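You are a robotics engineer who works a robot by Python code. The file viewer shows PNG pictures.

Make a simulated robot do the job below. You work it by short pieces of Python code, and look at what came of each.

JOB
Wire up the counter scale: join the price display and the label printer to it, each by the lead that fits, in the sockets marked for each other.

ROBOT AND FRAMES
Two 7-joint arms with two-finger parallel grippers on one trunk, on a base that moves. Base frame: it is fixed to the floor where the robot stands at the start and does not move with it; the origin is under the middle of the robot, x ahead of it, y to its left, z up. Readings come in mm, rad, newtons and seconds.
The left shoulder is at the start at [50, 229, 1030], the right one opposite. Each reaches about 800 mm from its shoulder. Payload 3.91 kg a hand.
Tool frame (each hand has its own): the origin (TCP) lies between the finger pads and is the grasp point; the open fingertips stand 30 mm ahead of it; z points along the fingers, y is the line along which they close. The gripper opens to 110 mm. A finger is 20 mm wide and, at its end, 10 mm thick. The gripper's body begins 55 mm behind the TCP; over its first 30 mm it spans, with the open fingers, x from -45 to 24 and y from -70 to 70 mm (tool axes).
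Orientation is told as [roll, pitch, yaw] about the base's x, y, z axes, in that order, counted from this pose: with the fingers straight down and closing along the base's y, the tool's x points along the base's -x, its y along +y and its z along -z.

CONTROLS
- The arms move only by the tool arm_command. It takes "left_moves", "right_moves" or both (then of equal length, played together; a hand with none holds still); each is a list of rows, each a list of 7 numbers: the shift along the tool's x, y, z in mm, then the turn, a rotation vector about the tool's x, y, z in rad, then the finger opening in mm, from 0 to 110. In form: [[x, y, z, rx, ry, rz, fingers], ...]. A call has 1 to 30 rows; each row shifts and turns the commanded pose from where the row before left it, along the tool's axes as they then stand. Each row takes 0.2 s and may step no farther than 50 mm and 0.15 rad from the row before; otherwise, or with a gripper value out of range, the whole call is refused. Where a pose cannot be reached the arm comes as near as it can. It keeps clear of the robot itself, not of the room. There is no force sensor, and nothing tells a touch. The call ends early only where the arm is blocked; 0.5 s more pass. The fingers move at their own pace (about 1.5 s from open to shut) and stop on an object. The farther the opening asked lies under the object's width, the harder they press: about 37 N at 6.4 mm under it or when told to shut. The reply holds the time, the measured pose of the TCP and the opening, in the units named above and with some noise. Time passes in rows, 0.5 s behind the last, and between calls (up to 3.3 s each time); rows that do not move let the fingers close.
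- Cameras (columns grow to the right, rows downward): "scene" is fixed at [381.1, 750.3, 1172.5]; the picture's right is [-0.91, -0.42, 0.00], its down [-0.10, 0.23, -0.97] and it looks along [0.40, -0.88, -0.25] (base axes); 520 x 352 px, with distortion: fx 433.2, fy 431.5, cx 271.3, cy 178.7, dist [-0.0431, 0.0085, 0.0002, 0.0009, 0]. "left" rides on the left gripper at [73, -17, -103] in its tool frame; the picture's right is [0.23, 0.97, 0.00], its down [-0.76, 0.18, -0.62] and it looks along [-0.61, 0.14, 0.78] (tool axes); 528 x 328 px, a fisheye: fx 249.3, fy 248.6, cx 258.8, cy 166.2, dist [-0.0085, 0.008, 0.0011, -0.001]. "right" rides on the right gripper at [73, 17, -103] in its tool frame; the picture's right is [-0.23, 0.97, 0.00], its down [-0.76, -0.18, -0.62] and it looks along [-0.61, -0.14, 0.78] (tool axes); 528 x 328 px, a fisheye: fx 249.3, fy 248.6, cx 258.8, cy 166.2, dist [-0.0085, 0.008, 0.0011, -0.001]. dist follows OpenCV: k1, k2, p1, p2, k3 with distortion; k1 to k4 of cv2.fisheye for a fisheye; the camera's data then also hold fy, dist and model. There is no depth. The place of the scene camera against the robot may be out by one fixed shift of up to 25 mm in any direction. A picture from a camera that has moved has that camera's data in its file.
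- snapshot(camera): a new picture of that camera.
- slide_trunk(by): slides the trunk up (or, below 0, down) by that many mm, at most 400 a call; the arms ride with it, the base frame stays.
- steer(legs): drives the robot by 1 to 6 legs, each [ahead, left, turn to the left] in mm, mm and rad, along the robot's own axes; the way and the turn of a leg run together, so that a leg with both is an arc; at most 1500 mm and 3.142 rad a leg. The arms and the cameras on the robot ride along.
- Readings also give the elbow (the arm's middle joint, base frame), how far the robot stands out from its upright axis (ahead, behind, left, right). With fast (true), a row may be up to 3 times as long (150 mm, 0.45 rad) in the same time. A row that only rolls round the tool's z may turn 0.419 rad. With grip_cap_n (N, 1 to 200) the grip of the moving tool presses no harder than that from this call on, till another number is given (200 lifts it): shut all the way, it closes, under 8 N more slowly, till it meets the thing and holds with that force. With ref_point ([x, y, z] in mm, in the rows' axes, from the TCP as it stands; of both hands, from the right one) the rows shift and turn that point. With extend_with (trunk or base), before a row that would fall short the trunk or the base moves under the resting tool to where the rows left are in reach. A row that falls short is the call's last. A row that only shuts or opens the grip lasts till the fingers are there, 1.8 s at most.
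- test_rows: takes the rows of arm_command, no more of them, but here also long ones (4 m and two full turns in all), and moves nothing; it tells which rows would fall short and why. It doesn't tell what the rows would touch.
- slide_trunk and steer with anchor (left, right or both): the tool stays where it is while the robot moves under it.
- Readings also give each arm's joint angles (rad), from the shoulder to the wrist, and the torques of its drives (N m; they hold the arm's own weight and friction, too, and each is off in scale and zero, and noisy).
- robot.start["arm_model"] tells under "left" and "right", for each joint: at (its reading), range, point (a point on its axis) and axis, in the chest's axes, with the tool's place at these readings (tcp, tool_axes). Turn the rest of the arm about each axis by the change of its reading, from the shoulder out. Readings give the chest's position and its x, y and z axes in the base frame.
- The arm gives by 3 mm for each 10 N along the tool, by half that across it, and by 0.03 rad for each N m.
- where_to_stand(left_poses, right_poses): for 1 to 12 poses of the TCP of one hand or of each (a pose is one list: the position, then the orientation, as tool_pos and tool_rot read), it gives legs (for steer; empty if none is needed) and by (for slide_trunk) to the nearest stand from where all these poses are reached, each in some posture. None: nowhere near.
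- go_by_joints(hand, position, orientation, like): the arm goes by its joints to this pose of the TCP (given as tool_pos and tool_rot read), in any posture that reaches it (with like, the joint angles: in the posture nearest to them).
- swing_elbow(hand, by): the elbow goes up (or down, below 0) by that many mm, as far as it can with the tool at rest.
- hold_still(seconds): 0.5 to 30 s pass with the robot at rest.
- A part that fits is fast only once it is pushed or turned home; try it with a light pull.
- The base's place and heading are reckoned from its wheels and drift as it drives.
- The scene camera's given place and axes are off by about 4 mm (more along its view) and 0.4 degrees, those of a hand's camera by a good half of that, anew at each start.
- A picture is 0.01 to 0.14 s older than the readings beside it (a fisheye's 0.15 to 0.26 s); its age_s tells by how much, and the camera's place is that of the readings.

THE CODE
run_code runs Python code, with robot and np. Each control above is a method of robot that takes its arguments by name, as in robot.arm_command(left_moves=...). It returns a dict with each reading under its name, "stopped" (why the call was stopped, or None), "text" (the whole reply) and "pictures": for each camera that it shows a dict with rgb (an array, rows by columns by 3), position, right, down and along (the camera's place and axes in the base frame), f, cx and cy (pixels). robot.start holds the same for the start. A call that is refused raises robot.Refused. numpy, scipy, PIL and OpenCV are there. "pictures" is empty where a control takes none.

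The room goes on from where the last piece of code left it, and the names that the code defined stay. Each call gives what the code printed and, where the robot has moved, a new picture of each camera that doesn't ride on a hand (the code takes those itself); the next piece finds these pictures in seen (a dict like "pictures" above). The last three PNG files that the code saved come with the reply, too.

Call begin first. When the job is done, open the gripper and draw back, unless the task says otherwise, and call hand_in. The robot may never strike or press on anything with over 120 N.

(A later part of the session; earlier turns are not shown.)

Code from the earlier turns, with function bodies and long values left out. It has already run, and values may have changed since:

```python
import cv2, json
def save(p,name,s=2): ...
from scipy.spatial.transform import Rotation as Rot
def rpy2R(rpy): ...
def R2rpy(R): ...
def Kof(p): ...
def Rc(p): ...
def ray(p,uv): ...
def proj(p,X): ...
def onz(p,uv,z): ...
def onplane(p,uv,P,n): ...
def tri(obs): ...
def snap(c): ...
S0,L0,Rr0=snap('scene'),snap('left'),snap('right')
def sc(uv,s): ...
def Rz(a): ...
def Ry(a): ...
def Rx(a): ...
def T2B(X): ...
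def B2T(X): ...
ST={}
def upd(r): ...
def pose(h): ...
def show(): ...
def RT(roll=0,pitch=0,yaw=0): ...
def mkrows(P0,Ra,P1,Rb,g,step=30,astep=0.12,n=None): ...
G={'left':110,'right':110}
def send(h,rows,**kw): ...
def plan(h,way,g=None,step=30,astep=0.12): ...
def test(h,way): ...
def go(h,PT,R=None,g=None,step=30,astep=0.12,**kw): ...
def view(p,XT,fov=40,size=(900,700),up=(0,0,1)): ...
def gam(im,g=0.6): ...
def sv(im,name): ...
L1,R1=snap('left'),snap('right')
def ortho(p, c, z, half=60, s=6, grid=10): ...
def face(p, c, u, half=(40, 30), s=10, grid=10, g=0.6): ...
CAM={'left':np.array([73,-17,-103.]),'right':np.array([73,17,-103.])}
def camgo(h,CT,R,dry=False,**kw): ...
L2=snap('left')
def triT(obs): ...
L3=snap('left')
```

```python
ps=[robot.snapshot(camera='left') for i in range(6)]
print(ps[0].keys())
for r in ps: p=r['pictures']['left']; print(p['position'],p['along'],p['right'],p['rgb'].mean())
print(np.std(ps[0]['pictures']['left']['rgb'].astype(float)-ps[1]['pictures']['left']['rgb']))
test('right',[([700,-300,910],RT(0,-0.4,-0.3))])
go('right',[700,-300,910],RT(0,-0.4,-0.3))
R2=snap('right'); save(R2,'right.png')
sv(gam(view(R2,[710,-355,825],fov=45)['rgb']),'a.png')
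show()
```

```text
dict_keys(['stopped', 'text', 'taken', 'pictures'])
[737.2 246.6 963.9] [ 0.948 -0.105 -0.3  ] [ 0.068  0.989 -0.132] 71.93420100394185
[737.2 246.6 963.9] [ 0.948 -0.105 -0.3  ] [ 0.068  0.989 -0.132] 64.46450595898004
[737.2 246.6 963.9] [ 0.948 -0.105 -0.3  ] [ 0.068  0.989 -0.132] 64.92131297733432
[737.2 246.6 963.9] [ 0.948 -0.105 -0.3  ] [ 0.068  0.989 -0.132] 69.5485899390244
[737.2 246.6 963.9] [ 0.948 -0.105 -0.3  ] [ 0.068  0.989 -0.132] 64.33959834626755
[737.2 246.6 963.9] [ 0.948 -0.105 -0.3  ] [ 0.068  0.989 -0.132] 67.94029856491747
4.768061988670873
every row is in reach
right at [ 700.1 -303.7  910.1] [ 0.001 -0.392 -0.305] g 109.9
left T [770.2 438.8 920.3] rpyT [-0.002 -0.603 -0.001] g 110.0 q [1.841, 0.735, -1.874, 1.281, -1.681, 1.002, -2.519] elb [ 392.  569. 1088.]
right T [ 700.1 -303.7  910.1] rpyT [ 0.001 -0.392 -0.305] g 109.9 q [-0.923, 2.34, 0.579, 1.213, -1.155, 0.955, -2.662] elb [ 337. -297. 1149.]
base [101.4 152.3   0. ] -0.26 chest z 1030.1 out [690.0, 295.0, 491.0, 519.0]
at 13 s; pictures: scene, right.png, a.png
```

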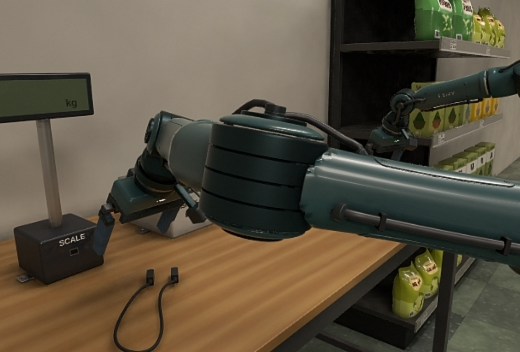

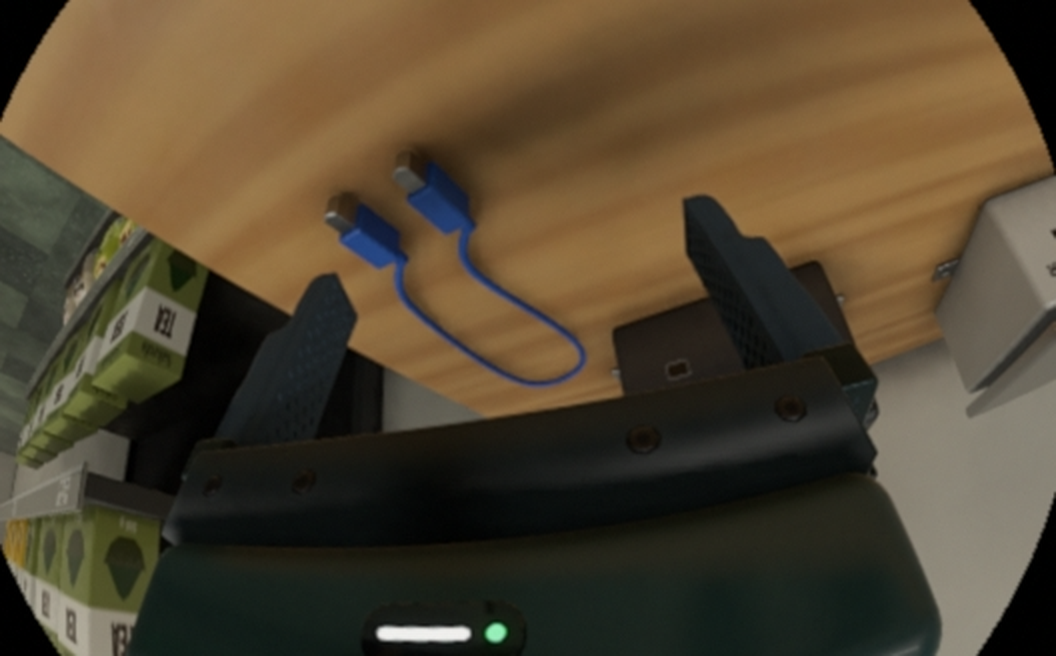

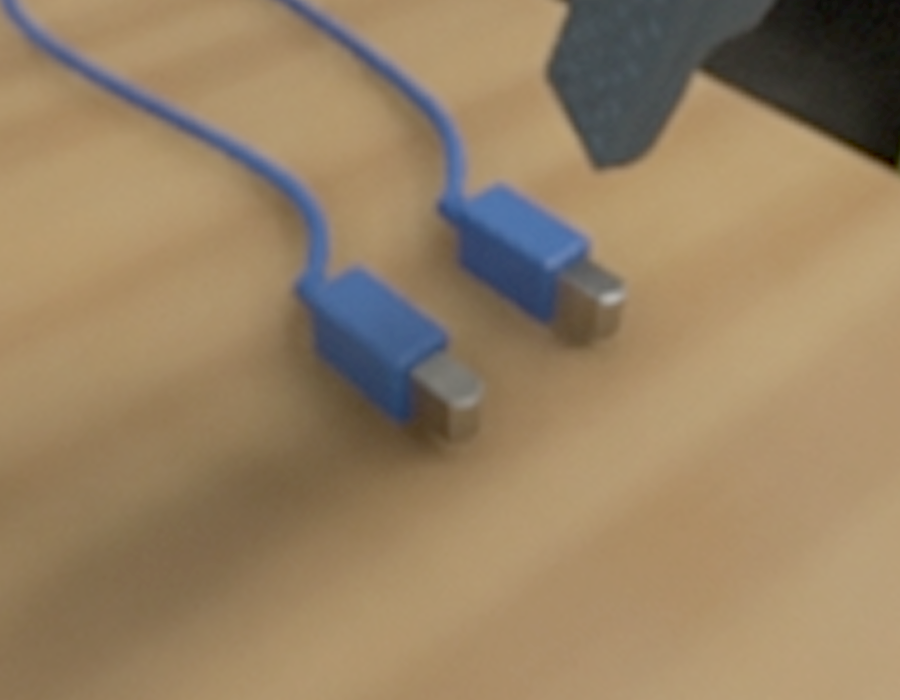

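```python
go('right',[600,-230,1020],RT(0,0,0))
for yaw in(1.57,-1.57,2.5,-2.5):
    print(yaw); test('right',[([500,-180,1020],RT(0,0,yaw/2)),([480,-150,1020],RT(0,0,yaw))])
```

```text
right at [ 597.9 -229.1 1019.6] [-0.005 -0.008  0.01 ] g 109.9
1.57
right hand would fall short: row 1, 2 (row 1: joint 1, 7 at its end (1 is at the shoulder); short by 40.0 mm and 0.297 rad; another posture of the arm reaches the last pose; with extend_with the robot looks for a place from which the rows are in reach)
-1.57
every row is in reach
2.5
right hand would fall short: row 1, 2 (row 1: joint 1, 7 at its end (1 is at the shoulder); short by 76.0 mm and 0.873 rad; another posture of the arm reaches the last pose; with extend_with the robot looks for a place from which the rows are in reach)
-2.5
every row is in reach
at 15 s; pictures: scene
```

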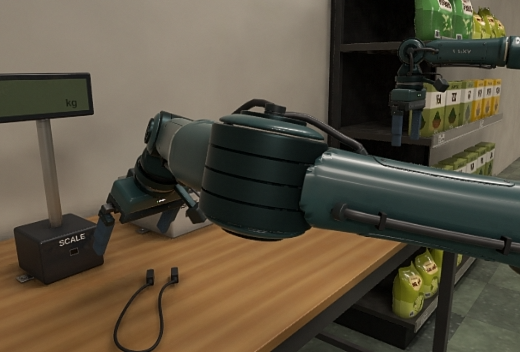

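```python
go('right',[520,-180,1020],RT(0,0,-1.3))
go('right',[480,-150,1020],RT(0,0,-2.0))
Ra=snap('right'); save(Ra,'right.png')
go('right',[480,-150,1020],RT(0,0.3,-2.0))
Rb=snap('right'); save(Rb,'a.png'); show()
```

```text
right at [ 519.7 -179.5 1021.2] [ 0.001  0.002 -1.309] g 109.9
right at [ 479.9 -150.6 1018.3] [-0.002 -0.004 -1.995] g 109.9
right at [ 482.4 -149.5 1021.1] [ 0.001  0.308 -2.001] g 109.9
left T [770.2 439.  920.1] rpyT [-0.004 -0.603 -0.001] g 110.0 q [1.841, 0.735, -1.874, 1.281, -1.681, 1.002, -2.519] elb [ 392.  569. 1088.]
right T [ 482.4 -149.5 1021.1] rpyT [ 0.001  0.308 -2.001] g 109.9 q [-0.154, 2.105, 0.424, 1.96, -0.817, 1.323, -0.627] elb [ 193. -342. 1190.]
base [101.4 152.3   0. ] -0.26 chest z 1030.4 out [690.0, 295.0, 491.0, 565.0]
at 20 s; pictures: scene, right.png, a.png
```

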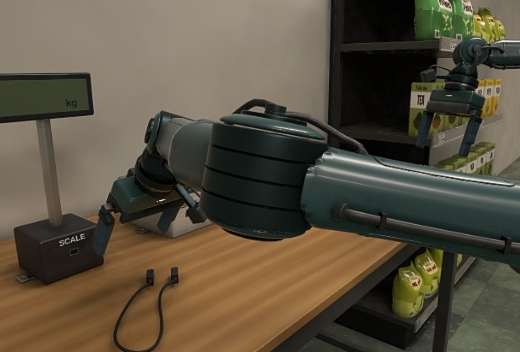

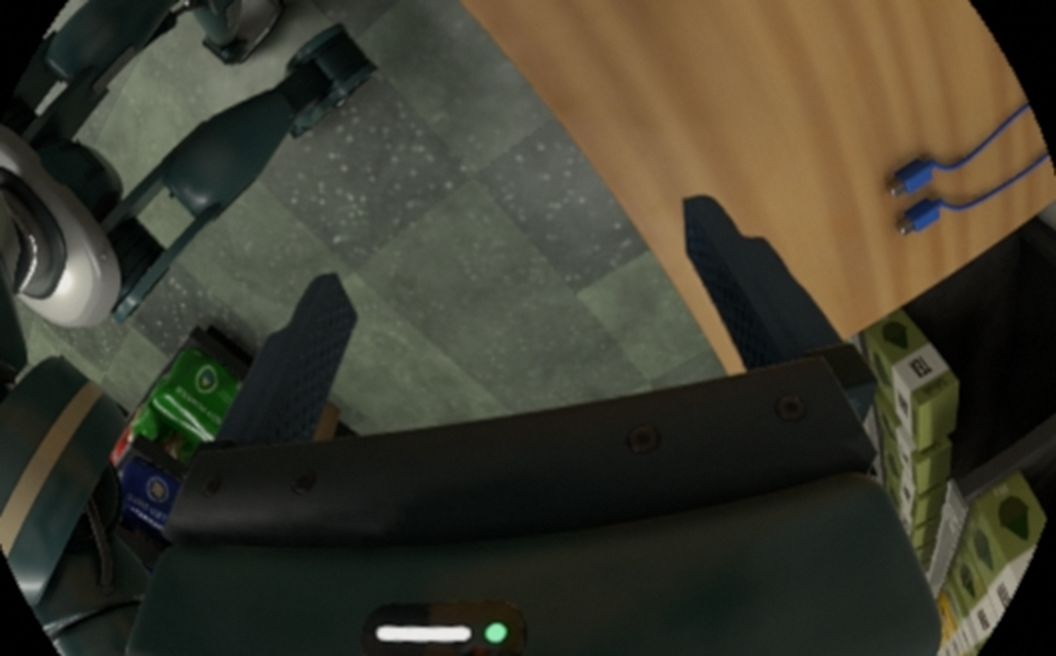

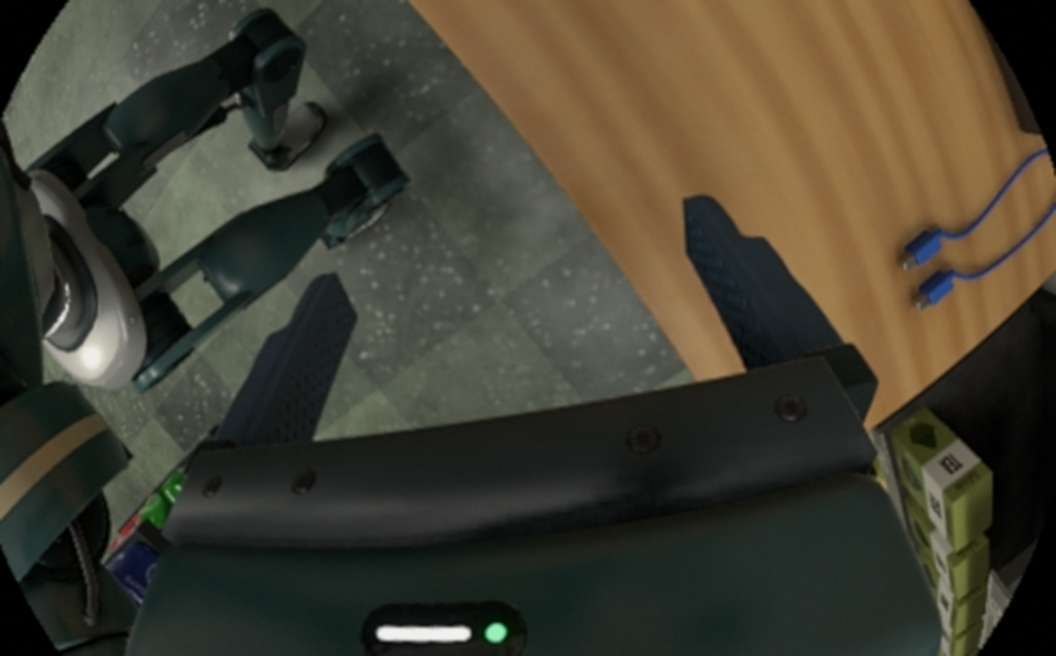

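```python
for z in(300,400,500): print(z,'knee R',B2T(onz(Rb,sc([408,180],2),z)),'knee L',B2T(onz(Rb,sc([290,20],2),z)))
print('toe',B2T(onz(Rb,sc([322,105],2),10)))
print(triT([(Ra,sc([376,66],2)),(Rb,sc([408,180],2))]))
for z in (800,850,900): print('hip',B2T(onz(Rb,sc([140,300],2),z)))
print('table edge',B2T(onz(Rb,sc([412,2],2),818)),B2T(onz(Rb,sc([692,378],2),818)))
print('left leg foot',B2T(onz(Rr0,sc([832,126],2),0)),B2T(onz(Rr0,sc([863,132],2),0)),'right',B2T(onz(Rr0,sc([405,90],2),0)))
go('right',[520,-180,1020],RT(0,0,-1.0))
go('right',[560,-200,1020],RT(0,-0.3,0))
show()
```

```text
300 knee R [285.906 -13.758 300.   ] knee L [301.443 378.755 300.   ]
400 knee R [312.958 -26.578 400.   ] knee L [326.646 319.23  400.   ]
500 knee R [340.01  -39.397 500.   ] knee L [351.849 259.704 500.   ]
toe [157.596 310.26   10.   ]
(array([360.7, -49.3, 573.4]), [array([-0.4,  0.1]), array([ 0.4, -0.1])])
hip [140.007  24.672 800.   ]
hip [194.831   3.202 850.   ]
hip [249.655 -18.268 900.   ]
table edge [503.089  14.942 818.   ] [ 502.202 -312.561  818.   ]
left leg foot [515.667 692.088   0.   ] [510.891 809.662   0.   ] right [ 520.231 -458.493    0.   ]
right at [ 521.1 -181.1 1019.5] [-0.01  -0.003 -0.998] g 109.9
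right at [ 558.5 -198.5 1020.8] [ 0.004 -0.305 -0.003] g 109.9
left T [770.2 438.9 920.4] rpyT [-0.002 -0.603 -0.001] g 110.0 q [1.841, 0.735, -1.874, 1.281, -1.681, 1.002, -2.519] elb [ 392.  569. 1088.]
right T [ 558.5 -198.5 1020.8] rpyT [ 0.004 -0.305 -0.003] g 109.9 q [-0.471, 2.098, 0.73, 1.806, -1.229, 1.375, -2.581] elb [ 238. -340. 1173.]
base [101.4 152.3   0. ] -0.26 chest z 1029.9 out [690.0, 295.0, 491.0, 563.0]
at 24 s; pictures: scene
```

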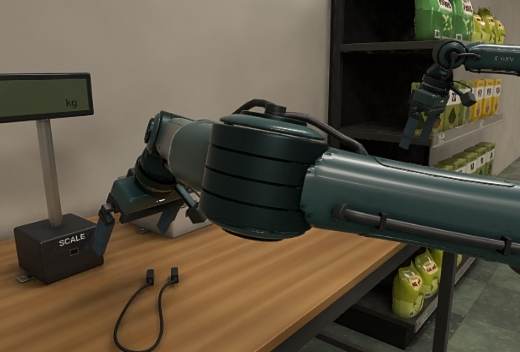

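```python
go('left',[580,400,1000],RT(0,-0.4,0))
r=upd(robot.steer(legs=[[150,0,0.007]]))
show()
test('left',[([865,496,890],RT(0,-0.45,0)),([865,237,890],RT(0,-0.45,0))])
test('right',[([865,0,890],RT(0,-0.45,0)),([865,-215,890],RT(0,-0.45,0))])
```

```text
left at [ 579.4  401.8 1000.4] [ 0.002 -0.406  0.001] g 110.0
left T [725.  402.8 999.9] rpyT [-0.002 -0.4    0.006] g 110.0 q [2.176, 0.995, -1.838, 1.934, -1.503, 1.445, -2.211] elb [ 457.  629. 1135.]
right T [ 707.3 -196.8 1021.3] rpyT [ 0.004 -0.306 -0.001] g 109.9 q [-0.471, 2.098, 0.728, 1.808, -1.232, 1.372, -2.576] elb [ 387. -342. 1174.]
base [252.1 147.7   0. ] -0.255 chest z 1032.1 out [496.0, 295.0, 546.0, 563.0]
every row is in reach
right hand would fall short: row 1, 2 (row 1: joint 1, 2 at its end (1 is at the shoulder); short by 44.0 mm and 0.017 rad; another posture of the arm reaches the last pose; with extend_with the robot looks for a place from which the rows are in reach)
at 28 s; pictures: scene
```

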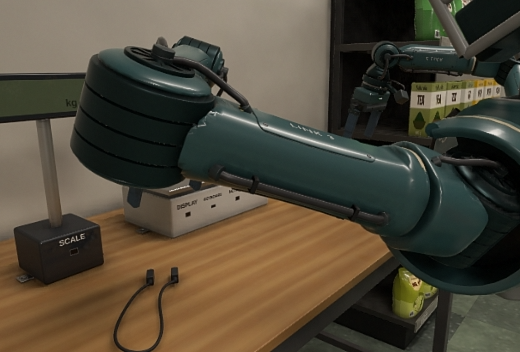

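```python
from scipy.optimize import least_squares
AM=robot.start['arm_model']
def fk(h,q,full=False):
    m=AM[h]; R=np.eye(3); t=np.zeros(3); pts=[]
    for i in range(7):
        p=np.array(m['point'][i]); a=np.array(m['axis'][i]); a=a/np.linalg.norm(a)
        pts.append(R@p+t)
        Ri=Rot.from_rotvec(a*(q[i]-m['at'][i])).as_matrix()
        t=R@(p-Ri@p)+t; R=R@Ri
    C=np.array(ST['chest axes']).T; c=np.array(ST['chest position'])
    P=C@(R@np.array(m['tcp'])+t)+c; Rt=C@R@np.array(m['tool_axes']).T
    if full: return P,Rt,np.array([C@x+c for x in pts])
    return P,Rt
def ik(h,PT,R,q0,w=0.5):
    rg=np.array(AM[h]['range']); P=T2B(PT)
    def f(q):
        p,r=fk(h,q); return np.r_[p-P,300*Rot.from_matrix(r.T@R).as_rotvec(),w*(q-q0)]
    s=least_squares(f,np.clip(q0,rg[:,0]+.06,rg[:,1]-.06),bounds=(rg[:,0]+.05,rg[:,1]-.05))
    return s.x,np.linalg.norm(s.fun[:6]),B2T(fk(h,s.x,True)[2][3])
for h in('left','right'): print(fk(h,ST[h+'_joint angles'])[0]-pose(h)[0])
rng=np.random.default_rng(0); rg=np.array(AM['right']['range'])
for i in range(25):
    q0=rng.uniform(rg[:,0],rg[:,1]); q,e,el=ik('right',[720,-110,1000],RT(0,-0.4,0),q0)
    if e<1: print(q,el.round(0))
```

```text
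[0.471 0.255 0.867]
[ 0.67  -0.38   0.627]
[-0.73   2.182  1.009  1.946 -1.404  1.304 -2.251] [ 434. -323. 1168.]
[ 1.522  0.962 -1.022  1.946 -1.747  1.817 -2.253] [ 490. -324. 1033.]
[-0.331  2.516  0.406  1.946 -1.028  0.886 -2.424] [ 399. -254. 1268.]
[-0.331  2.516  0.406  1.946 -1.028  0.886 -2.424] [ 399. -254. 1268.]
[-0.349  2.485  0.441  1.946  2.077 -0.916  0.74 ] [ 401. -262. 1261.]
[ 1.342  0.876 -0.779  1.946  1.291 -1.957  0.854] [ 505. -309.  998.]
[ 1.342  0.876 -0.779  1.946  1.291 -1.957  0.854] [ 505. -308.  998.]
[ 1.342  0.876 -0.779  1.946  1.291 -1.957  0.854] [ 505. -308.  998.]
[-1.057  2.115  1.42   1.946  1.607 -1.498  0.911] [ 454. -334. 1117.]
at 28 s; pictures: none, as the robot has not moved
```

```python
go('right',[640,-120,1080],RT(0,-0.3,0))
qa=np.array(ST['right_joint angles']); print(qa)
qb,e,el=ik('right',[640,-120,1080],RT(0,-0.3,0),np.array([2.2,0.95,-1.85,1.93,-1.5,1.45,-2.2])); print(qb,e,el)
for s in np.linspace(0,1,11):
    P,R,pts=fk('right',qa+s*(qb-qa),True); print(B2T(P).round(0),B2T(pts[3]).round(0),B2T(pts[5]).round(0))
print('shelf',triT([(S0,sc([1300,418],3)),(Rr0,sc([92,402],2))]),triT([(S0,sc([1232,248],3)),(Rr0,sc([50,575],2))]))
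```

```text
right at [ 638.5 -120.9 1079.5] [-0.003 -0.304 -0.001] g 109.9
[-0.291  2.19   0.824  1.983 -1.061  1.487 -2.342]
[ 2.392  1.072 -1.743  1.982 -1.228  1.734 -2.228] 0.000460514951210809 [ 413.882 -342.029 1150.799]
[ 640. -121. 1081.] [ 367. -323. 1212.] [ 583. -120. 1262.]
[ 624. -182. 1091.] [ 319. -345. 1192.] [ 560. -183. 1270.]
[ 608. -226. 1086.] [ 287. -362. 1158.] [ 539. -236. 1263.]
[ 598. -248. 1071.] [ 273. -376. 1118.] [ 526. -275. 1245.]
[ 598. -251. 1054.] [ 278. -385. 1081.] [ 527. -295. 1224.]
[ 607. -235. 1040.] [ 299. -389. 1052.] [ 539. -296. 1207.]
[ 620. -208. 1035.] [ 330. -388. 1039.] [ 559. -277. 1201.]
[ 631. -176. 1038.] [ 365. -382. 1044.] [ 577. -245. 1207.]
[ 638. -146. 1048.] [ 395. -372. 1067.] [ 589. -203. 1222.]
[ 641. -126. 1062.] [ 413. -359. 1105.] [ 591. -159. 1242.]
[ 640. -120. 1080.] [ 414. -342. 1151.] [ 584. -120. 1262.]
shelf (array([ 685. , -730.7,  919.9]), [array([2.5, 2.3]), array([0.5, 4.5])]) (array([ 827.2, -817.6, 1119.1]), [array([0.2, 0.7]), array([-0.1,  0.9])])
at 29 s; pictures: scene
```

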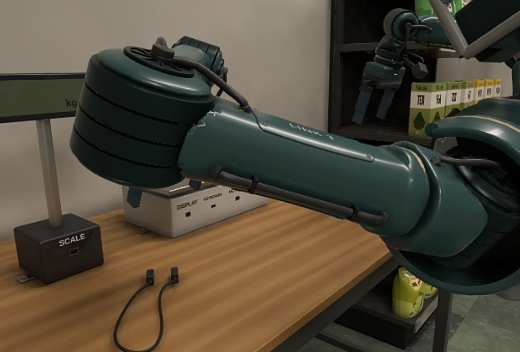

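```python
r=upd(robot.go_by_joints(hand='right',position=T2B([640,-120,1080]).tolist(),orientation=R2rpy(RT(0,-0.3,0)).tolist(),like=qb.tolist()))
show()
test('right',[([865,0,890],RT(0,-0.45,0)),([865,-215,890],RT(0,-0.45,0)),([720,-335,850],RT(0,0,0))])
```

```text
left T [ 725.5  402.8 1000.1] rpyT [ 0.002 -0.4    0.006] g 110.0 q [2.182, 0.993, -1.841, 1.932, -1.497, 1.447, -2.213] elb [ 455.  626. 1135.]
right T [ 641.5 -119.9 1080.3] rpyT [-0.001 -0.304  0.001] g 109.9 q [2.306, 1.072, -1.635, 1.977, -1.253, 1.775, -2.215] elb [ 421. -343. 1139.]
base [249.3 149.1   0. ] -0.255 chest z 1029.8 out [496.0, 295.0, 545.0, 555.0]
every row is in reach
at 34 s; pictures: scene
```

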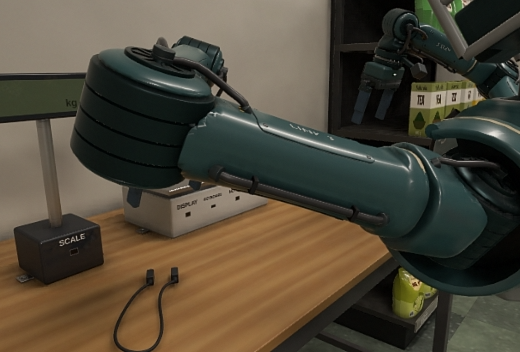

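```python
import time
def look(cams,n=3):
    cams=[cams] if isinstance(cams,str) else cams
    acc={c:[] for c in cams}; tp={c:[] for c in cams}
    for i in range(n):
        upd(robot.hold_still(seconds=0.5))
        for c in cams:
            acc[c].append(snap(c))
            if c!='scene': tp[c].append(pose(c))
    out=[]
    for c in cams:
        p=dict(acc[c][0]); p['cam']=c
        p['rgb']=np.clip(np.mean([a['rgb'].astype(float) for a in acc[c]],0)+.5,0,255).astype(np.uint8)
        p['position']=np.mean([a['position'] for a in acc[c]],0)
        M=Rot.from_matrix([Rc(a) for a in acc[c]]).mean().as_matrix()
        p['right'],p['down'],p['along']=M.T
        if c!='scene':
            p['P']=np.mean([t[0] for t in tp[c]],0); p['R']=Rot.from_matrix([t[1] for t in tp[c]]).mean().as_matrix()
            p['g']=ST[c+'_grip_width']; p['q']=ST[c+'_joint angles']
            p['raw']=(p['position'].copy(),M.copy())
            if c in HE: apply_he(p)
        out.append(p)
    return out[0] if len(out)==1 else out
HE={}
def apply_he(p,he=None):
    he=HE[p['cam']] if he is None else he
    c,M=p['raw']; p['position']=c+p['R']@he[:3]
    M2=M@Rot.from_rotvec(he[3:6]).as_matrix(); p['right'],p['down'],p['along']=M2.T
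    return p
CV=[]
t0=time.time()
for PT,rpy in [([800,470,920],(0,-0.6,0.25)),([790,400,930],(0.35,-0.5,0)),([790,340,930],(-0.35,-0.5,0)),([810,260,910],(0,-0.6,0.5)),([810,240,900],(0,-0.7,0)),([790,200,970],(0,-0.25,0)),([800,160,910],(0,-0.6,-0.5))]:
    go('left',PT,RT(*rpy)); CV.append(look('left'))
print(time.time()-t0)
sv(np.vstack([np.hstack([p['rgb'] for p in (CV+[CV[0],CV[0]])[i:i+3]]) for i in(0,3,6)]),'a.png')
for p in CV: print(p['R'].T@(p['position']-p['P']),Rot.from_matrix(p['R'].T@Rc(p)).as_rotvec())
```

```text
left at [799.5 470.  920. ] [ 0.002 -0.602  0.247] g 110.0
left at [789.4 401.7 931. ] [ 0.348 -0.503  0.006] g 110.0
left at [792.  339.3 931.3] [-0.355 -0.49   0.001] g 110.0
left at [807.7 259.3 908.5] [ 0.001 -0.606  0.495] g 110.0
left at [811.6 238.7 897.8] [ 0.005 -0.703 -0.002] g 110.0
left at [791.2 197.4 971.4] [ 0.005 -0.246 -0.002] g 110.0
left at [797.1 161.5 908.8] [-0.001 -0.601 -0.498] g 110.0
32.15832495689392
[  72.629  -17.603 -102.634] [-0.567 -0.45   1.288]
[  72.906  -18.364 -103.63 ] [-0.568 -0.449  1.287]
[  74.121  -18.729 -102.481] [-0.569 -0.45   1.289]
[  73.595  -17.529 -103.188] [-0.57  -0.45   1.288]
[  72.934  -18.406 -103.216] [-0.57  -0.448  1.288]
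[  74.172  -18.002 -104.259] [-0.569 -0.45   1.287]
[  71.926  -17.369 -102.778] [-0.564 -0.452  1.288]
at 56 s; pictures: scene, a.png
```

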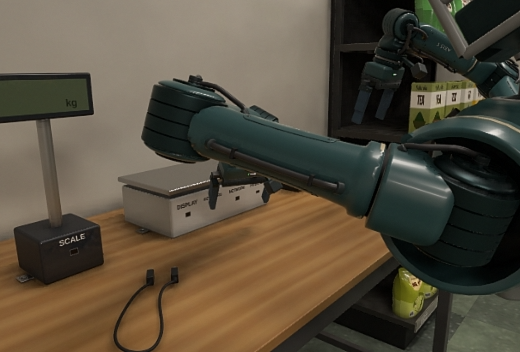

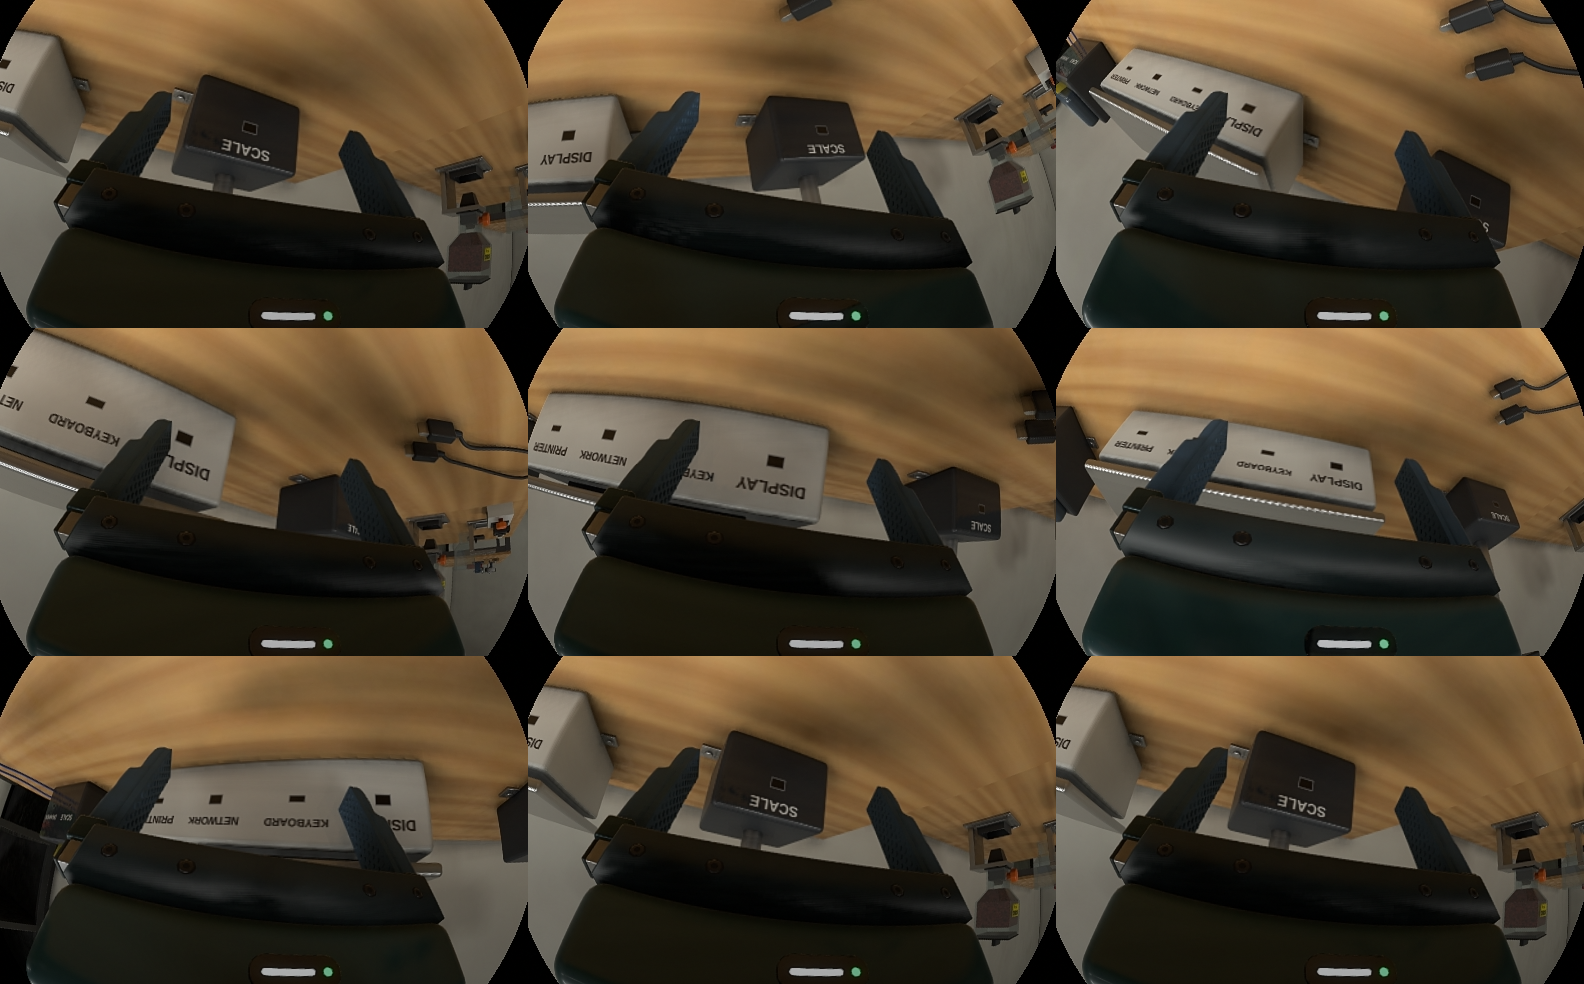

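```python
go('left',[700,380,1000],RT(0,-0.4,0))
go('right',[720,-160,1000],RT(0,-0.4,0))
for PT,rpy in [([800,-230,920],(0,-0.6,-0.25)),([810,-210,900],(0,-0.7,0)),([790,-140,930],(-0.35,-0.5,0)),([790,-90,930],(0.35,-0.5,0)),([810,-10,910],(0,-0.6,-0.5)),([810,0,900],(0,-0.7,0)),([790,30,970],(0,-0.25,0)),([800,80,910],(0,-0.6,0.4))]:
    go('right',PT,RT(*rpy)); CV.append(look('right'))
V=CV[7:]
sv(np.vstack([np.hstack([p['rgb'] for p in (V+[V[0],V[0]])[i:i+3]]) for i in(0,3,6)]),'a.png')
for p in V: print(p['R'].T@(p['position']-p['P']),Rot.from_matrix(p['R'].T@Rc(p)).as_rotvec())
for i in range(5):
    upd(robot.hold_still(seconds=0.5)); p=snap('right'); print(ST['right_tool_pos'],ST['right_tool_rot'],p['position'],np.round(p['along'],4),ST['right_joint angles'],ST['chest position'],ST['robot x, y, heading'])
```

```text
left at [ 699.4  380.8 1000.9] [-0.004 -0.399 -0.006] g 110.0
right at [ 718.3 -159.3 1000.6] [ 0.002 -0.397  0.   ] g 109.9
right at [ 796.9 -229.9  920. ] [-0.003 -0.604 -0.25 ] g 109.9
right at [ 812.6 -210.2  898.6] [ 0.002 -0.699 -0.   ] g 109.9
right at [ 789.2 -141.3  931. ] [-0.349 -0.5   -0.   ] g 109.9
right at [790.  -90.1 929.6] [ 0.347 -0.496  0.005] g 109.9
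right at [812.4 -10.2 909.7] [ 0.003 -0.609 -0.511] g 109.9
right at [809.5   0.6 901.1] [ 0.002 -0.693 -0.006] g 109.9
right at [788.8  29.1 970. ] [ 0.003 -0.249  0.004] g 109.9
right at [797.9  82.1 909.7] [ 0.003 -0.592  0.399] g 109.9
[  73.354   17.589 -101.414] [-0.478 -0.603  1.724]
[  74.18    16.872 -103.166] [-0.479 -0.599  1.724]
[  74.392   18.166 -102.161] [-0.477 -0.602  1.723]
[  70.616   17.572 -101.888] [-0.478 -0.606  1.724]
[  74.728   17.956 -102.77 ] [-0.478 -0.603  1.722]
[  73.78    18.17  -101.635] [-0.478 -0.597  1.724]
[  74.282   17.078 -102.597] [-0.478 -0.6    1.725]
[  74.701   18.213 -103.431] [-0.477 -0.601  1.724]
[793.2, -119.9, 909.6] [0.005, -0.593, 0.145] [ 672.1 -119.7  953.7] [ 0.95  -0.    -0.311] [1.838, 0.553, -1.796, 1.759, -1.822, 1.044, -2.224] [279.0, 82.5, 1031.4] [278.6, 81.9, -0.255]
[793.2, -119.9, 909.6] [0.005, -0.593, 0.145] [ 672.1 -119.7  953.7] [ 0.95  -0.    -0.311] [1.838, 0.553, -1.796, 1.759, -1.822, 1.044, -2.224] [279.0, 82.5, 1031.4] [278.6, 81.9, -0.255]
[793.2, -119.9, 909.6] [0.005, -0.593, 0.145] [ 672.1 -119.7  953.7] [ 0.95  -0.    -0.311] [1.838, 0.553, -1.796, 1.759, -1.822, 1.044, -2.224] [279.1, 82.5, 1031.4] [278.6, 81.9, -0.255]
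[793.2, -119.9, 909.6] [0.005, -0.593, 0.145] [ 672.1 -119.7  953.7] [ 0.95  -0.    -0.311] [1.838, 0.553, -1.796, 1.759, -1.822, 1.044, -2.224] [279.0, 82.5, 1031.4] [278.6, 81.9, -0.255]
[793.2, -119.9, 909.6] [0.005, -0.593, 0.145] [ 672.1 -119.7  953.7] [ 0.95  -0.    -0.311] [1.838, 0.553, -1.796, 1.759, -1.822, 1.044, -2.224] [279.1, 82.5, 1031.4] [278.6, 81.9, -0.255]
at 85 s; pictures: scene, a.png
```

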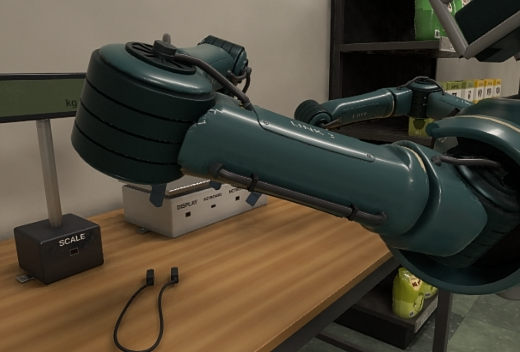

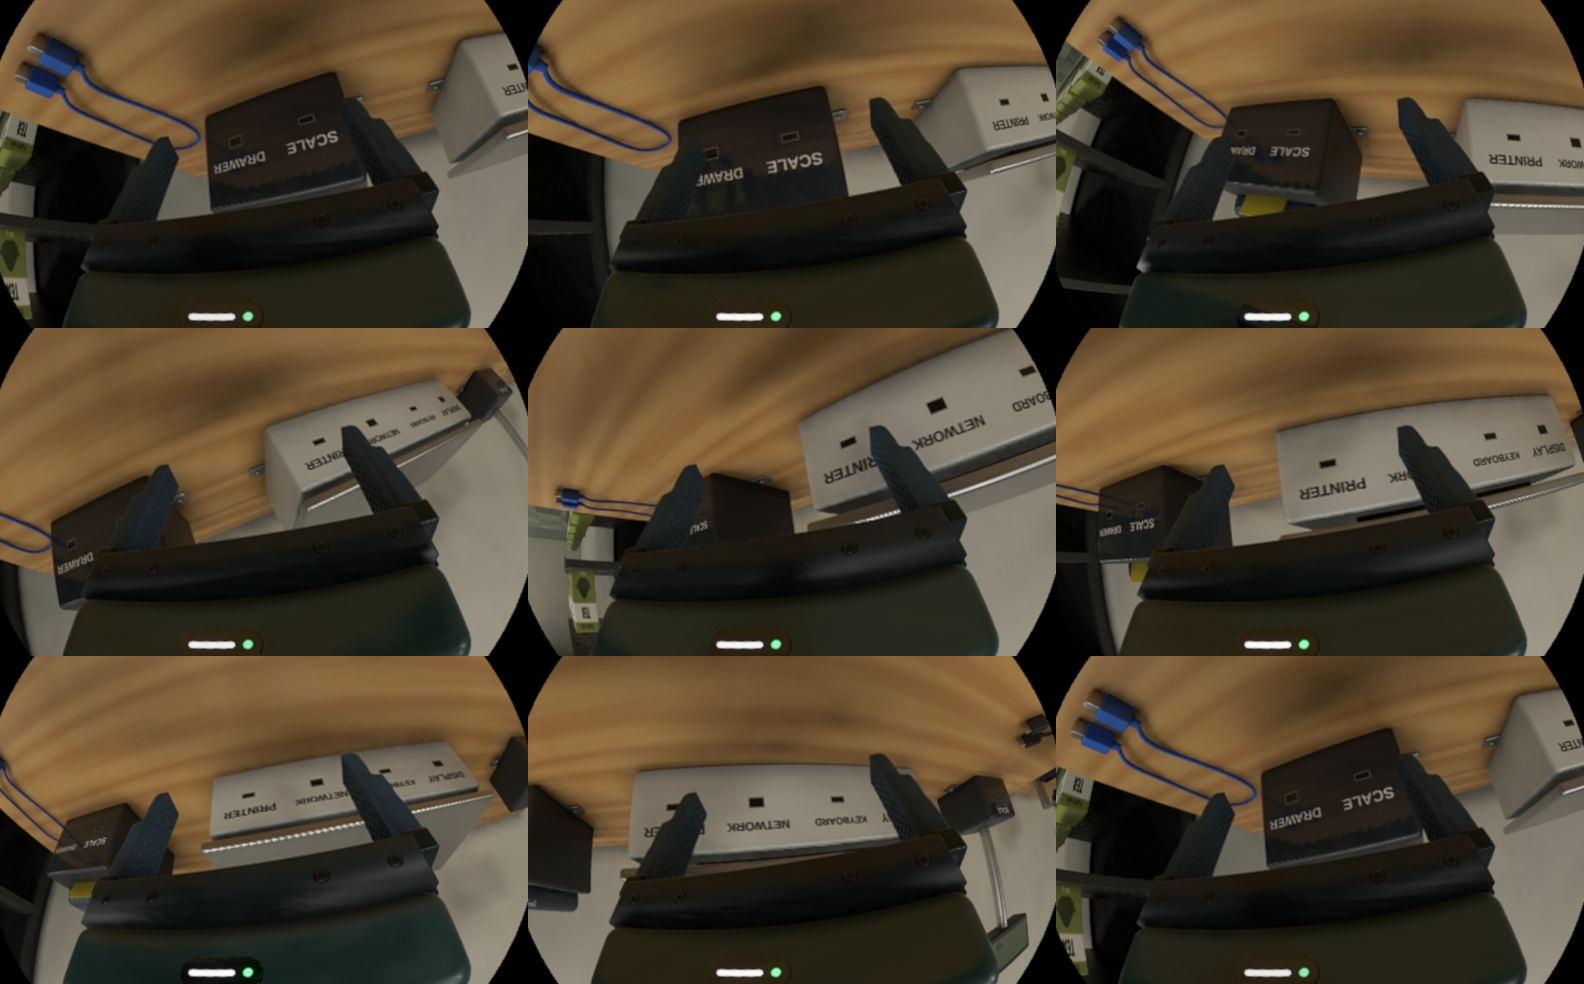

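```python
from scipy.special import erf
SK={'disp':[893,496,860],'DISPLAY':[892,237,860],'KEYB':[892,158,860],'NETW':[892,78,860],'PRINTER':[892,-1,860],'prn':[892,-217,860],'DRAWER':[892,-290,860]}
SZ={'disp':(13.2,9),'DISPLAY':(13.2,9),'KEYB':(13,5.5),'NETW':(12.5,9),'PRINTER':(13,5.5),'prn':(13,5.5),'DRAWER':(11,8)}
def fitsock(p,name,uv0=None,free=False,X0=None):
    X0=np.array(SK[name] if X0 is None else X0,float); w,h=SZ[name]; nb=T2B([1,0,0])
    if uv0 is not None: X0=B2T(onplane(p,uv0,T2B(X0),nb))
    for it in range(2):
        c=proj(p,T2B(X0)); ys,xs=np.mgrid[int(c[1])-25:int(c[1])+26,int(c[0])-25:int(c[0])+26]
        m=(xs>=0)&(xs<528)&(ys>=0)&(ys<328); xs,ys=xs[m],ys[m]
        D=ray(p,np.c_[xs,ys]); Q=B2T(p['position']+D*((T2B(X0)-p['position'])@nb/(D@nb))[:,None])
        m=(abs(Q[:,1]-X0[1])<w/2+4)&(abs(Q[:,2]-X0[2])<h/2+4); Q=Q[m]; I=p['rgb'][ys[m],xs[m]].astype(float).mean(1)
        sv_=1/np.linalg.norm(proj(p,T2B(X0+[0,1,0]))-c); sz_=1/np.linalg.norm(proj(p,T2B(X0+[0,0,1]))-c)
        def box(x,w,h):
            a=x[2]*sv_*1.414;b=x[2]*sz_*1.414; dv=Q[:,1]-x[0];dz=Q[:,2]-x[1]
            return .25*(erf((dv+w/2)/a)-erf((dv-w/2)/a))*(erf((dz+h/2)/b)-erf((dz-h/2)/b))
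        def f(x):
            ww,hh=(x[3],x[4]) if free else (w,h)
            A=np.c_[np.ones(len(I)),Q[:,1]-X0[1],Q[:,2]-X0[2],box(x,ww,hh),box(x,ww+2.2,hh+2.2)]
            return A@np.linalg.lstsq(A,I,rcond=None)[0]-I
        s=least_squares(f,[X0[1],X0[2],0.7]+([w,h] if free else []))
        X0=np.array([X0[0],s.x[0],s.x[1]])
    return proj(p,T2B(X0)),X0,np.std(s.fun)/np.std(I),s.x[2:]
man={0:{'disp':(250,128)},1:{'disp':(821-528,130),'DISPLAY':(568-528,135)},2:{'DISPLAY':(1248-1056,108),'KEYB':(1196-1056,90),'NETW':(1156-1056,77),'PRINTER':(1129-1056,68)},
3:{'DISPLAY':(184,439-328),'KEYB':(95,402-328)},4:{'DISPLAY':(775-528,461-328),'NETW':(608-528,434-328),'PRINTER':(556-528,428-328),'disp':(981-528,509-328)},5:{'DISPLAY':(1336-1056,466-328),'KEYB':(1267-1056,453-328),'PRINTER':(1142-1056,433-328)},6:{'DISPLAY':(383,800-656),'KEYB':(297,799-656),'NETW':(215,799-656)},
7:{'prn':(306,119),'DRAWER':(235,141),'PRINTER':(512,67)},8:{'prn':(789-528,136),'DRAWER':(711-528,153),'PRINTER':(1004-528,102),'NETW':(1044-528,97)},9:{'prn':(1293-1056,132),'PRINTER':(1513-1056,138),'NETW':(1575-1056,143)},
10:{'DRAWER':(71,544-328),'PRINTER':(318,441-328),'NETW':(371,422-328),'KEYB':(413,409-328),'DISPLAY':(442,399-328)},11:{'PRINTER':(848-528,442-328),'NETW':(936-528,405-328),'KEYB':(1027-528,371-328)},12:{'PRINTER':(1327-1056,463-328),'KEYB':(1489-1056,436-328),'DISPLAY':(1542-1056,429-328)},
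13:{'PRINTER':(248,796-656),'NETW':(316,782-656),'KEYB':(384,771-656),'DISPLAY':(437,763-656)},14:{'NETW':(756-528,802-656),'KEYB':(837-528,800-656)}}
OBS=[]
for i,d in man.items():
    for n,uv in d.items():
        c,X,q,ex=fitsock(CV[i],n,uv,free=True); print(i,n,X.round(1),round(q,2),ex.round(2),(c-uv).round(1))
        if q<0.6 and np.linalg.norm(c-uv)<2: OBS.append((i,n,c))
```

```text
0 disp [893.  494.1 858.3] 0.32 [ 0.6  13.18  9.16] [-0.5 -0.5]
1 disp [893.  499.4 857.2] 0.29 [ 0.69 13.21  9.21] [ 0.6 -0.6]
1 DISPLAY [892.  230.2 858.4] 0.07 [ 0.46 14.22 10.01] [-0. -0.]
2 DISPLAY [892.  229.1 857.4] 0.07 [ 0.5  13.04  8.85] [ 0.  -0.2]
2 KEYB [892.  150.  857.5] 0.07 [ 0.44 13.39  5.26] [ 0.6 -0.2]
2 NETW [892.   65.6 857.6] 0.08 [ 0.35 12.93  8.85] [ 0.4 -0.6]
2 PRINTER [892.  -13.6 857.8] 0.13 [ 0.45 13.12  5.3 ] [-0.2 -0.3]
3 DISPLAY [892.  239.6 858.8] 0.1 [ 0.47 13.62  9.43] [-0.  -1.2]
3 KEYB [892.  159.6 858.7] 0.07 [ 0.52 14.53  6.28] [0.  0.1]
4 DISPLAY [892.  238.1 860.2] 0.07 [ 0.49 13.54  9.45] [0.1 0.2]
4 NETW [892.   74.8 860.2] 0.07 [ 0.39 13.71  9.56] [0.4 0.2]
4 PRINTER [892.   -4.5 860.2] 0.07 [ 0.32 13.98  5.9 ] [-0.2 -0.2]
4 disp [893.  506.7 859.8] 0.31 [ 0.62 12.89  9.17] [ 0.4 -0.6]
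5 DISPLAY [892.  239.6 852.9] 0.08 [ 0.58 12.66  8.39] [ 0.1 -0.2]
5 KEYB [892.  159.8 852.8] 0.07 [ 0.51 12.94  4.6 ] [ 0.3 -0.7]
5 PRINTER [892.   -5.5 852.7] 0.08 [ 0.42 13.82  5.32] [-0.2 -0.6]
6 DISPLAY [892.  238.9 858.8] 0.07 [ 0.35 13.3   9.12] [-0.5 -0.6]
6 KEYB [892.  159.8 859. ] 0.07 [ 0.39 13.06  4.91] [-0.4 -0.7]
6 NETW [892.   75.2 859. ] 0.06 [ 0.41 12.84  8.77] [ 0.3 -0.1]
7 prn [ 892.  -217.8  859.6] 0.19 [ 0.87 13.29  5.31] [-0.2  0.2]
7 DRAWER [ 892.  -292.9  859.6] 0.24 [ 0.89 12.95  8.98] [0.1 0.2]
7 PRINTER [892.   10.6 859.6] 0.05 [ 0.67 12.78  5.14] [ 0.3 -0.5]
8 prn [ 892.  -216.4  860.7] 0.22 [ 0.9  13.26  5.41] [0.3 0.6]
8 DRAWER [ 892.  -291.7  860.8] 0.37 [ 0.93 13.4   8.99] [-0.6  0.3]
8 PRINTER [892.   12.1 860.6] 0.03 [ 0.7  12.78  5.13] [ 0.1 -0.3]
8 NETW [892.   90.4 860.5] 0.05 [ 0.67 11.99  8.63] [0.3 0.1]
9 prn [ 892.  -221.2  858.5] 0.22 [ 0.88 13.39  5.12] [-0.1 -0.4]
9 PRINTER [892.    7.4 858.8] 0.04 [ 0.64 12.8   4.84] [ 0.3 -0.9]
9 NETW [892.   85.5 858.8] 0.04 [ 0.69 12.56  8.72] [ 0.3 -0.6]
10 DRAWER [ 892.  -291.8  861.5] 0.3 [ 0.81 12.64  8.65] [0.2 0.3]
10 PRINTER [892.    6.1 860.6] 0.04 [ 0.82 12.61  4.7 ] [0.6 0.1]
10 NETW [892.   82.9 860.4] 0.05 [ 0.79 12.02  8.38] [0.3 0.3]
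10 KEYB [892.  164.8 860.2] 0.07 [ 0.75 12.    4.76] [-0.2 -0.8]
10 DISPLAY [892.  241.4 860.1] 0.09 [ 0.8  11.17  8.66] [-0.7 -0. ]
11 PRINTER [892.   -0.4 858.7] 0.04 [ 0.68 13.09  5.04] [-0.4  0. ]
11 NETW [892.   78.7 858.8] 0.03 [ 0.64 13.02  8.86] [0.3 0.2]
11 KEYB [892.  162.6 858.9] 0.34 [ 0.72 11.82  3.96] [-0.1 -0.5]
12 PRINTER [892.    3.6 861.3] 0.04 [ 0.69 12.87  4.93] [0.3 0.3]
12 KEYB [892.  163.7 861.2] 0.03 [ 0.65 12.73  5.01] [ 0.9 -0.2]
12 DISPLAY [892.  241.1 861.2] 0.05 [ 0.66 12.36  8.7 ] [-0.1 -0. ]
13 PRINTER [892.    1.  854.9] 0.05 [ 0.88 12.92  4.44] [ 0.1 -1. ]
13 NETW [892.   79.2 855.1] 0.04 [ 0.84 12.57  8.21] [0.4 0.1]
13 KEYB [892.  162.8 855.1] 0.32 [ 0.7  12.36  4.21] [ 0.8 -0.4]
13 DISPLAY [892.  240.5 855.5] 0.05 [ 0.8  12.34  8.34] [0.3 0.1]
14 NETW [892.   80.4 860.5] 0.04 [ 0.74 12.37  8.31] [0.1 0. ]
14 KEYB [892.  162.8 860.3] 0.04 [ 0.79 12.64  4.76] [ 0.1 -1. ]
at 85 s; pictures: none, as the robot has not moved
```

```python
names=list(SK)
def ba(OBS,spos=0.3,srot=0.001,verbose=True):
    vs=sorted({o[0] for o in OBS}); nP=len(names)
    def f(x):
        he={'left':x[:6],'right':x[6:12]}; X=x[12:12+3*nP].reshape(-1,3); dv=x[12+3*nP:].reshape(-1,6)
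        cams={}
        for k,i in enumerate(vs):
            p=dict(CV[i]); cams[i]=apply_he(p,he[p['cam']]+dv[k])
        r=[(proj(cams[i],T2B(X[names.index(n)]))-c)/0.15 for i,n,c in OBS]
        sg=np.array([2.5]*3+[0.004]*3)
        return np.r_[np.ravel(r),x[:6]/sg,x[6:12]/sg,(dv/([spos]*3+[srot]*3)).ravel()]
    x0=np.r_[np.zeros(12),np.ravel([SK[n] for n in names]),np.zeros(6*len(vs))]
    s=least_squares(f,x0,x_scale='jac'); x=s.x
    cov=np.linalg.inv(s.jac.T@s.jac); sd=np.sqrt(np.diag(cov))
    print('cost',2*s.cost,'dof',len(s.fun)-len(x),'pix rms',np.std(s.fun[:2*len(OBS)])*.15)
    if verbose:
        print('L',x[:6],sd[:6]);print('R',x[6:12],sd[6:12])
        for k,n in enumerate(names): print(n,x[12+3*k:15+3*k].round(2),sd[12+3*k:15+3*k].round(2))
        print('view sd',x[12+3*nP:].reshape(-1,6).std(0).round(4))
    return x
OB=[o for o in OBS if not(o[1]=='KEYB' and o[0] in(11,13)) and not(o[0]==3 and o[1]=='DISPLAY')]
x=ba(OB); x=ba(OB,0.05,0.0002); x=ba(OB,1,0.003)
```

```text
cost 93.18734229530332 dof 65 pix rms 0.07226822059697512
L [-1.88  -0.707 -0.09  -0.001  0.001  0.002] [0.634 0.55  0.605 0.002 0.002 0.001]
R [ 1.345  2.576 -2.082 -0.001  0.001  0.002] [0.611 0.543 0.568 0.002 0.001 0.001]
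disp [883.03 490.41 865.38] [1.05 0.82 0.81]
DISPLAY [882.71 236.21 865.23] [0.49 0.46 0.58]
KEYB [882.7  161.23 865.09] [0.46 0.47 0.58]
NETW [882.55  81.3  865.06] [0.44 0.46 0.58]
PRINTER [882.48   6.32 864.96] [0.44 0.48 0.59]
prn [ 883.25 -213.3   864.13] [0.99 0.55 0.66]
DRAWER [ 887.26 -287.88  862.42] [1.52 1.02 0.89]
view sd [0.383 0.279 0.185 0.001 0.001 0.001]
cost 604.0227615034485 dof 65 pix rms 0.33545593824453485
L [-0.108 -2.29   0.253 -0.004  0.005  0.003] [0.294 0.311 0.261 0.001 0.001 0.   ]
R [ 0.469  0.868 -1.43   0.007  0.005  0.001] [0.29  0.266 0.257 0.001 0.001 0.   ]
disp [880.4  488.77 865.5 ] [0.49 0.35 0.34]
DISPLAY [881.97 235.7  864.2 ] [0.21 0.19 0.25]
KEYB [882.29 160.44 863.96] [0.21 0.19 0.25]
NETW [881.97  80.67 863.98] [0.19 0.19 0.25]
PRINTER [882.01   5.82 863.85] [0.18 0.19 0.25]
prn [ 882.68 -213.67  862.89] [0.49 0.23 0.29]
DRAWER [ 891.73 -290.24  859.53] [0.84 0.49 0.46]
view sd [0.084 0.062 0.042 0.    0.    0.   ]
cost 16.015621633676805 dof 65 pix rms 0.020729850991092855
L [-1.785 -0.535  0.324 -0.001  0.001  0.001] [1.219 1.19  1.21  0.003 0.003 0.002]
R [ 1.438  2.575 -1.923 -0.002  0.     0.001] [1.222 1.096 1.15  0.003 0.002 0.002]
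disp [883.42 490.55 864.68] [2.36 2.13 1.68]
DISPLAY [882.83 236.11 864.82] [1.19 1.09 1.24]
KEYB [882.78 161.14 864.79] [1.12 1.08 1.23]
NETW [882.72  81.15 864.77] [1.1  1.06 1.23]
PRINTER [882.66   6.12 864.74] [1.12 1.09 1.25]
prn [ 883.   -213.3   864.35] [2.19 1.34 1.51]
DRAWER [ 884.32 -286.37  863.75] [2.84 2.12 1.77]
view sd [0.555 0.393 0.293 0.001 0.001 0.001]
at 85 s; pictures: none, as the robot has not moved
```

```python
x=ba(OB,0.4,0.0013)
HE['left']=x[:6].copy();HE['right']=x[6:12].copy()
for p in CV: apply_he(p)
for k,n in enumerate(names): SK[n]=x[12+3*k:15+3*k].copy()
go('right',[720,-100,960],RT(0,0,0)); go('left',[680,300,960],RT(0,0,0))
def grip(h,g,**kw):
    G[h]=g; r=send(h,[[0,0,0,0,0,0,g]],**kw); print(h,'grip',ST[h+'_grip_width']); return r
FV={'left':[],'right':[]}
for g in(110,70,30,2):
    for h in FV: grip(h,g)
    a,b=look(['left','right'],2); FV['left'].append(a);FV['right'].append(b)
NOM={h:np.mean([p['R'].T@(p['raw'][0]-p['P']) for p in CV if p['cam']==h],0) for h in FV}
NOMR={h:Rot.from_matrix([p['R'].T@p['raw'][1] for p in CV if p['cam']==h]).mean().as_matrix() for h in FV}
print(NOM)
def toolcam(p):
    h=p['cam']; q=dict(p); q['position']=CAM[h]+HE[h][:3]
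    M=NOMR[h]@Rot.from_rotvec(HE[h][3:]).as_matrix(); q['right'],q['down'],q['along']=M.T; return q
def crop(p,c,half,s,g=0.6,pts=None,lines=None):
    x0,y0=int(c[0]-half[0]),int(c[1]-half[1]); w,h=int(2*half[0]),int(2*half[1])
    M=np.array([[s,0,(-x0+.5)*s-.5],[0,s,(-y0+.5)*s-.5]],float)
    im=gam(cv2.warpAffine(p['rgb'],M,(w*s,h*s),flags=cv2.INTER_CUBIC),g).copy()
    tf=lambda uv:tuple(np.round((M@[uv[0],uv[1],1])*16).astype(int).tolist())
    for xx in range(int(np.ceil(x0/10)*10),x0+w,10):
        X=int((xx-x0+.5)*s); cv2.line(im,(X,0),(X,6),(255,255,0),1)
        if s>=4 or xx%20==0: cv2.putText(im,str(xx),(X-12,18),0,0.38,(255,255,0),1)
    for yy in range(int(np.ceil(y0/10)*10),y0+h,10):
        Y=int((yy-y0+.5)*s); cv2.line(im,(0,Y),(6,Y),(255,255,0),1); cv2.putText(im,str(yy),(8,Y+4),0,0.38,(255,255,0),1)
    for uv in(pts if pts is not None else []): cv2.circle(im,tf(uv),24,(255,0,0),-1,cv2.LINE_AA,4)
    for a,b in(lines or []): cv2.line(im,tf(a),tf(b),(255,60,60),1,cv2.LINE_AA,4)
    return im
for h,n in(('left','a.png'),('right','b.png')):
    ims=[]
    for p in FV[h]:
        g=p['g']; q=toolcam(p); P=[[xx,s*g/2,zz] for s in(-1,1) for xx in(-10,10) for zz in(30,0)]
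        ims.append(crop(p,(260,135),(130,55),5,pts=proj(q,P)))
    sv(np.vstack([ims[0],ims[2],ims[3]]),n)
```

```text
cost 61.0856705047495 dof 65 pix rms 0.05240601904008649
L [-2.011 -0.593 -0.085 -0.001  0.001  0.002] [0.741 0.652 0.717 0.002 0.002 0.001]
R [ 1.366  2.702 -2.158 -0.001  0.     0.002] [0.722 0.637 0.672 0.002 0.002 0.001]
disp [883.25 490.5  865.34] [1.28 1.02 0.97]
DISPLAY [882.76 236.23 865.3 ] [0.6  0.57 0.69]
KEYB [882.72 161.26 865.19] [0.56 0.57 0.7 ]
NETW [882.61  81.32 865.15] [0.54 0.57 0.7 ]
PRINTER [882.53   6.33 865.06] [0.55 0.59 0.7 ]
prn [ 883.26 -213.26  864.29] [1.2  0.67 0.81]
DRAWER [ 886.47 -287.45  862.89] [1.76 1.2  1.04]
view sd [0.427 0.309 0.21  0.001 0.001 0.001]
right at [ 723.8 -102.4  959.7] [-0.001 -0.007  0.008] g 109.9
left at [682.3 297.3 958.7] [0.001 0.006 0.008] g 110.0
left grip 110.0
right grip 109.9
left grip 69.7
right grip 70.2
left grip 29.9
right grip 30.1
left grip 0.0
right grip 0.0
{'left': array([  73.183,  -18.   , -103.17 ]), 'right': array([  73.754,   17.702, -102.383])}
at 99 s; pictures: scene, a.png, b.png
```

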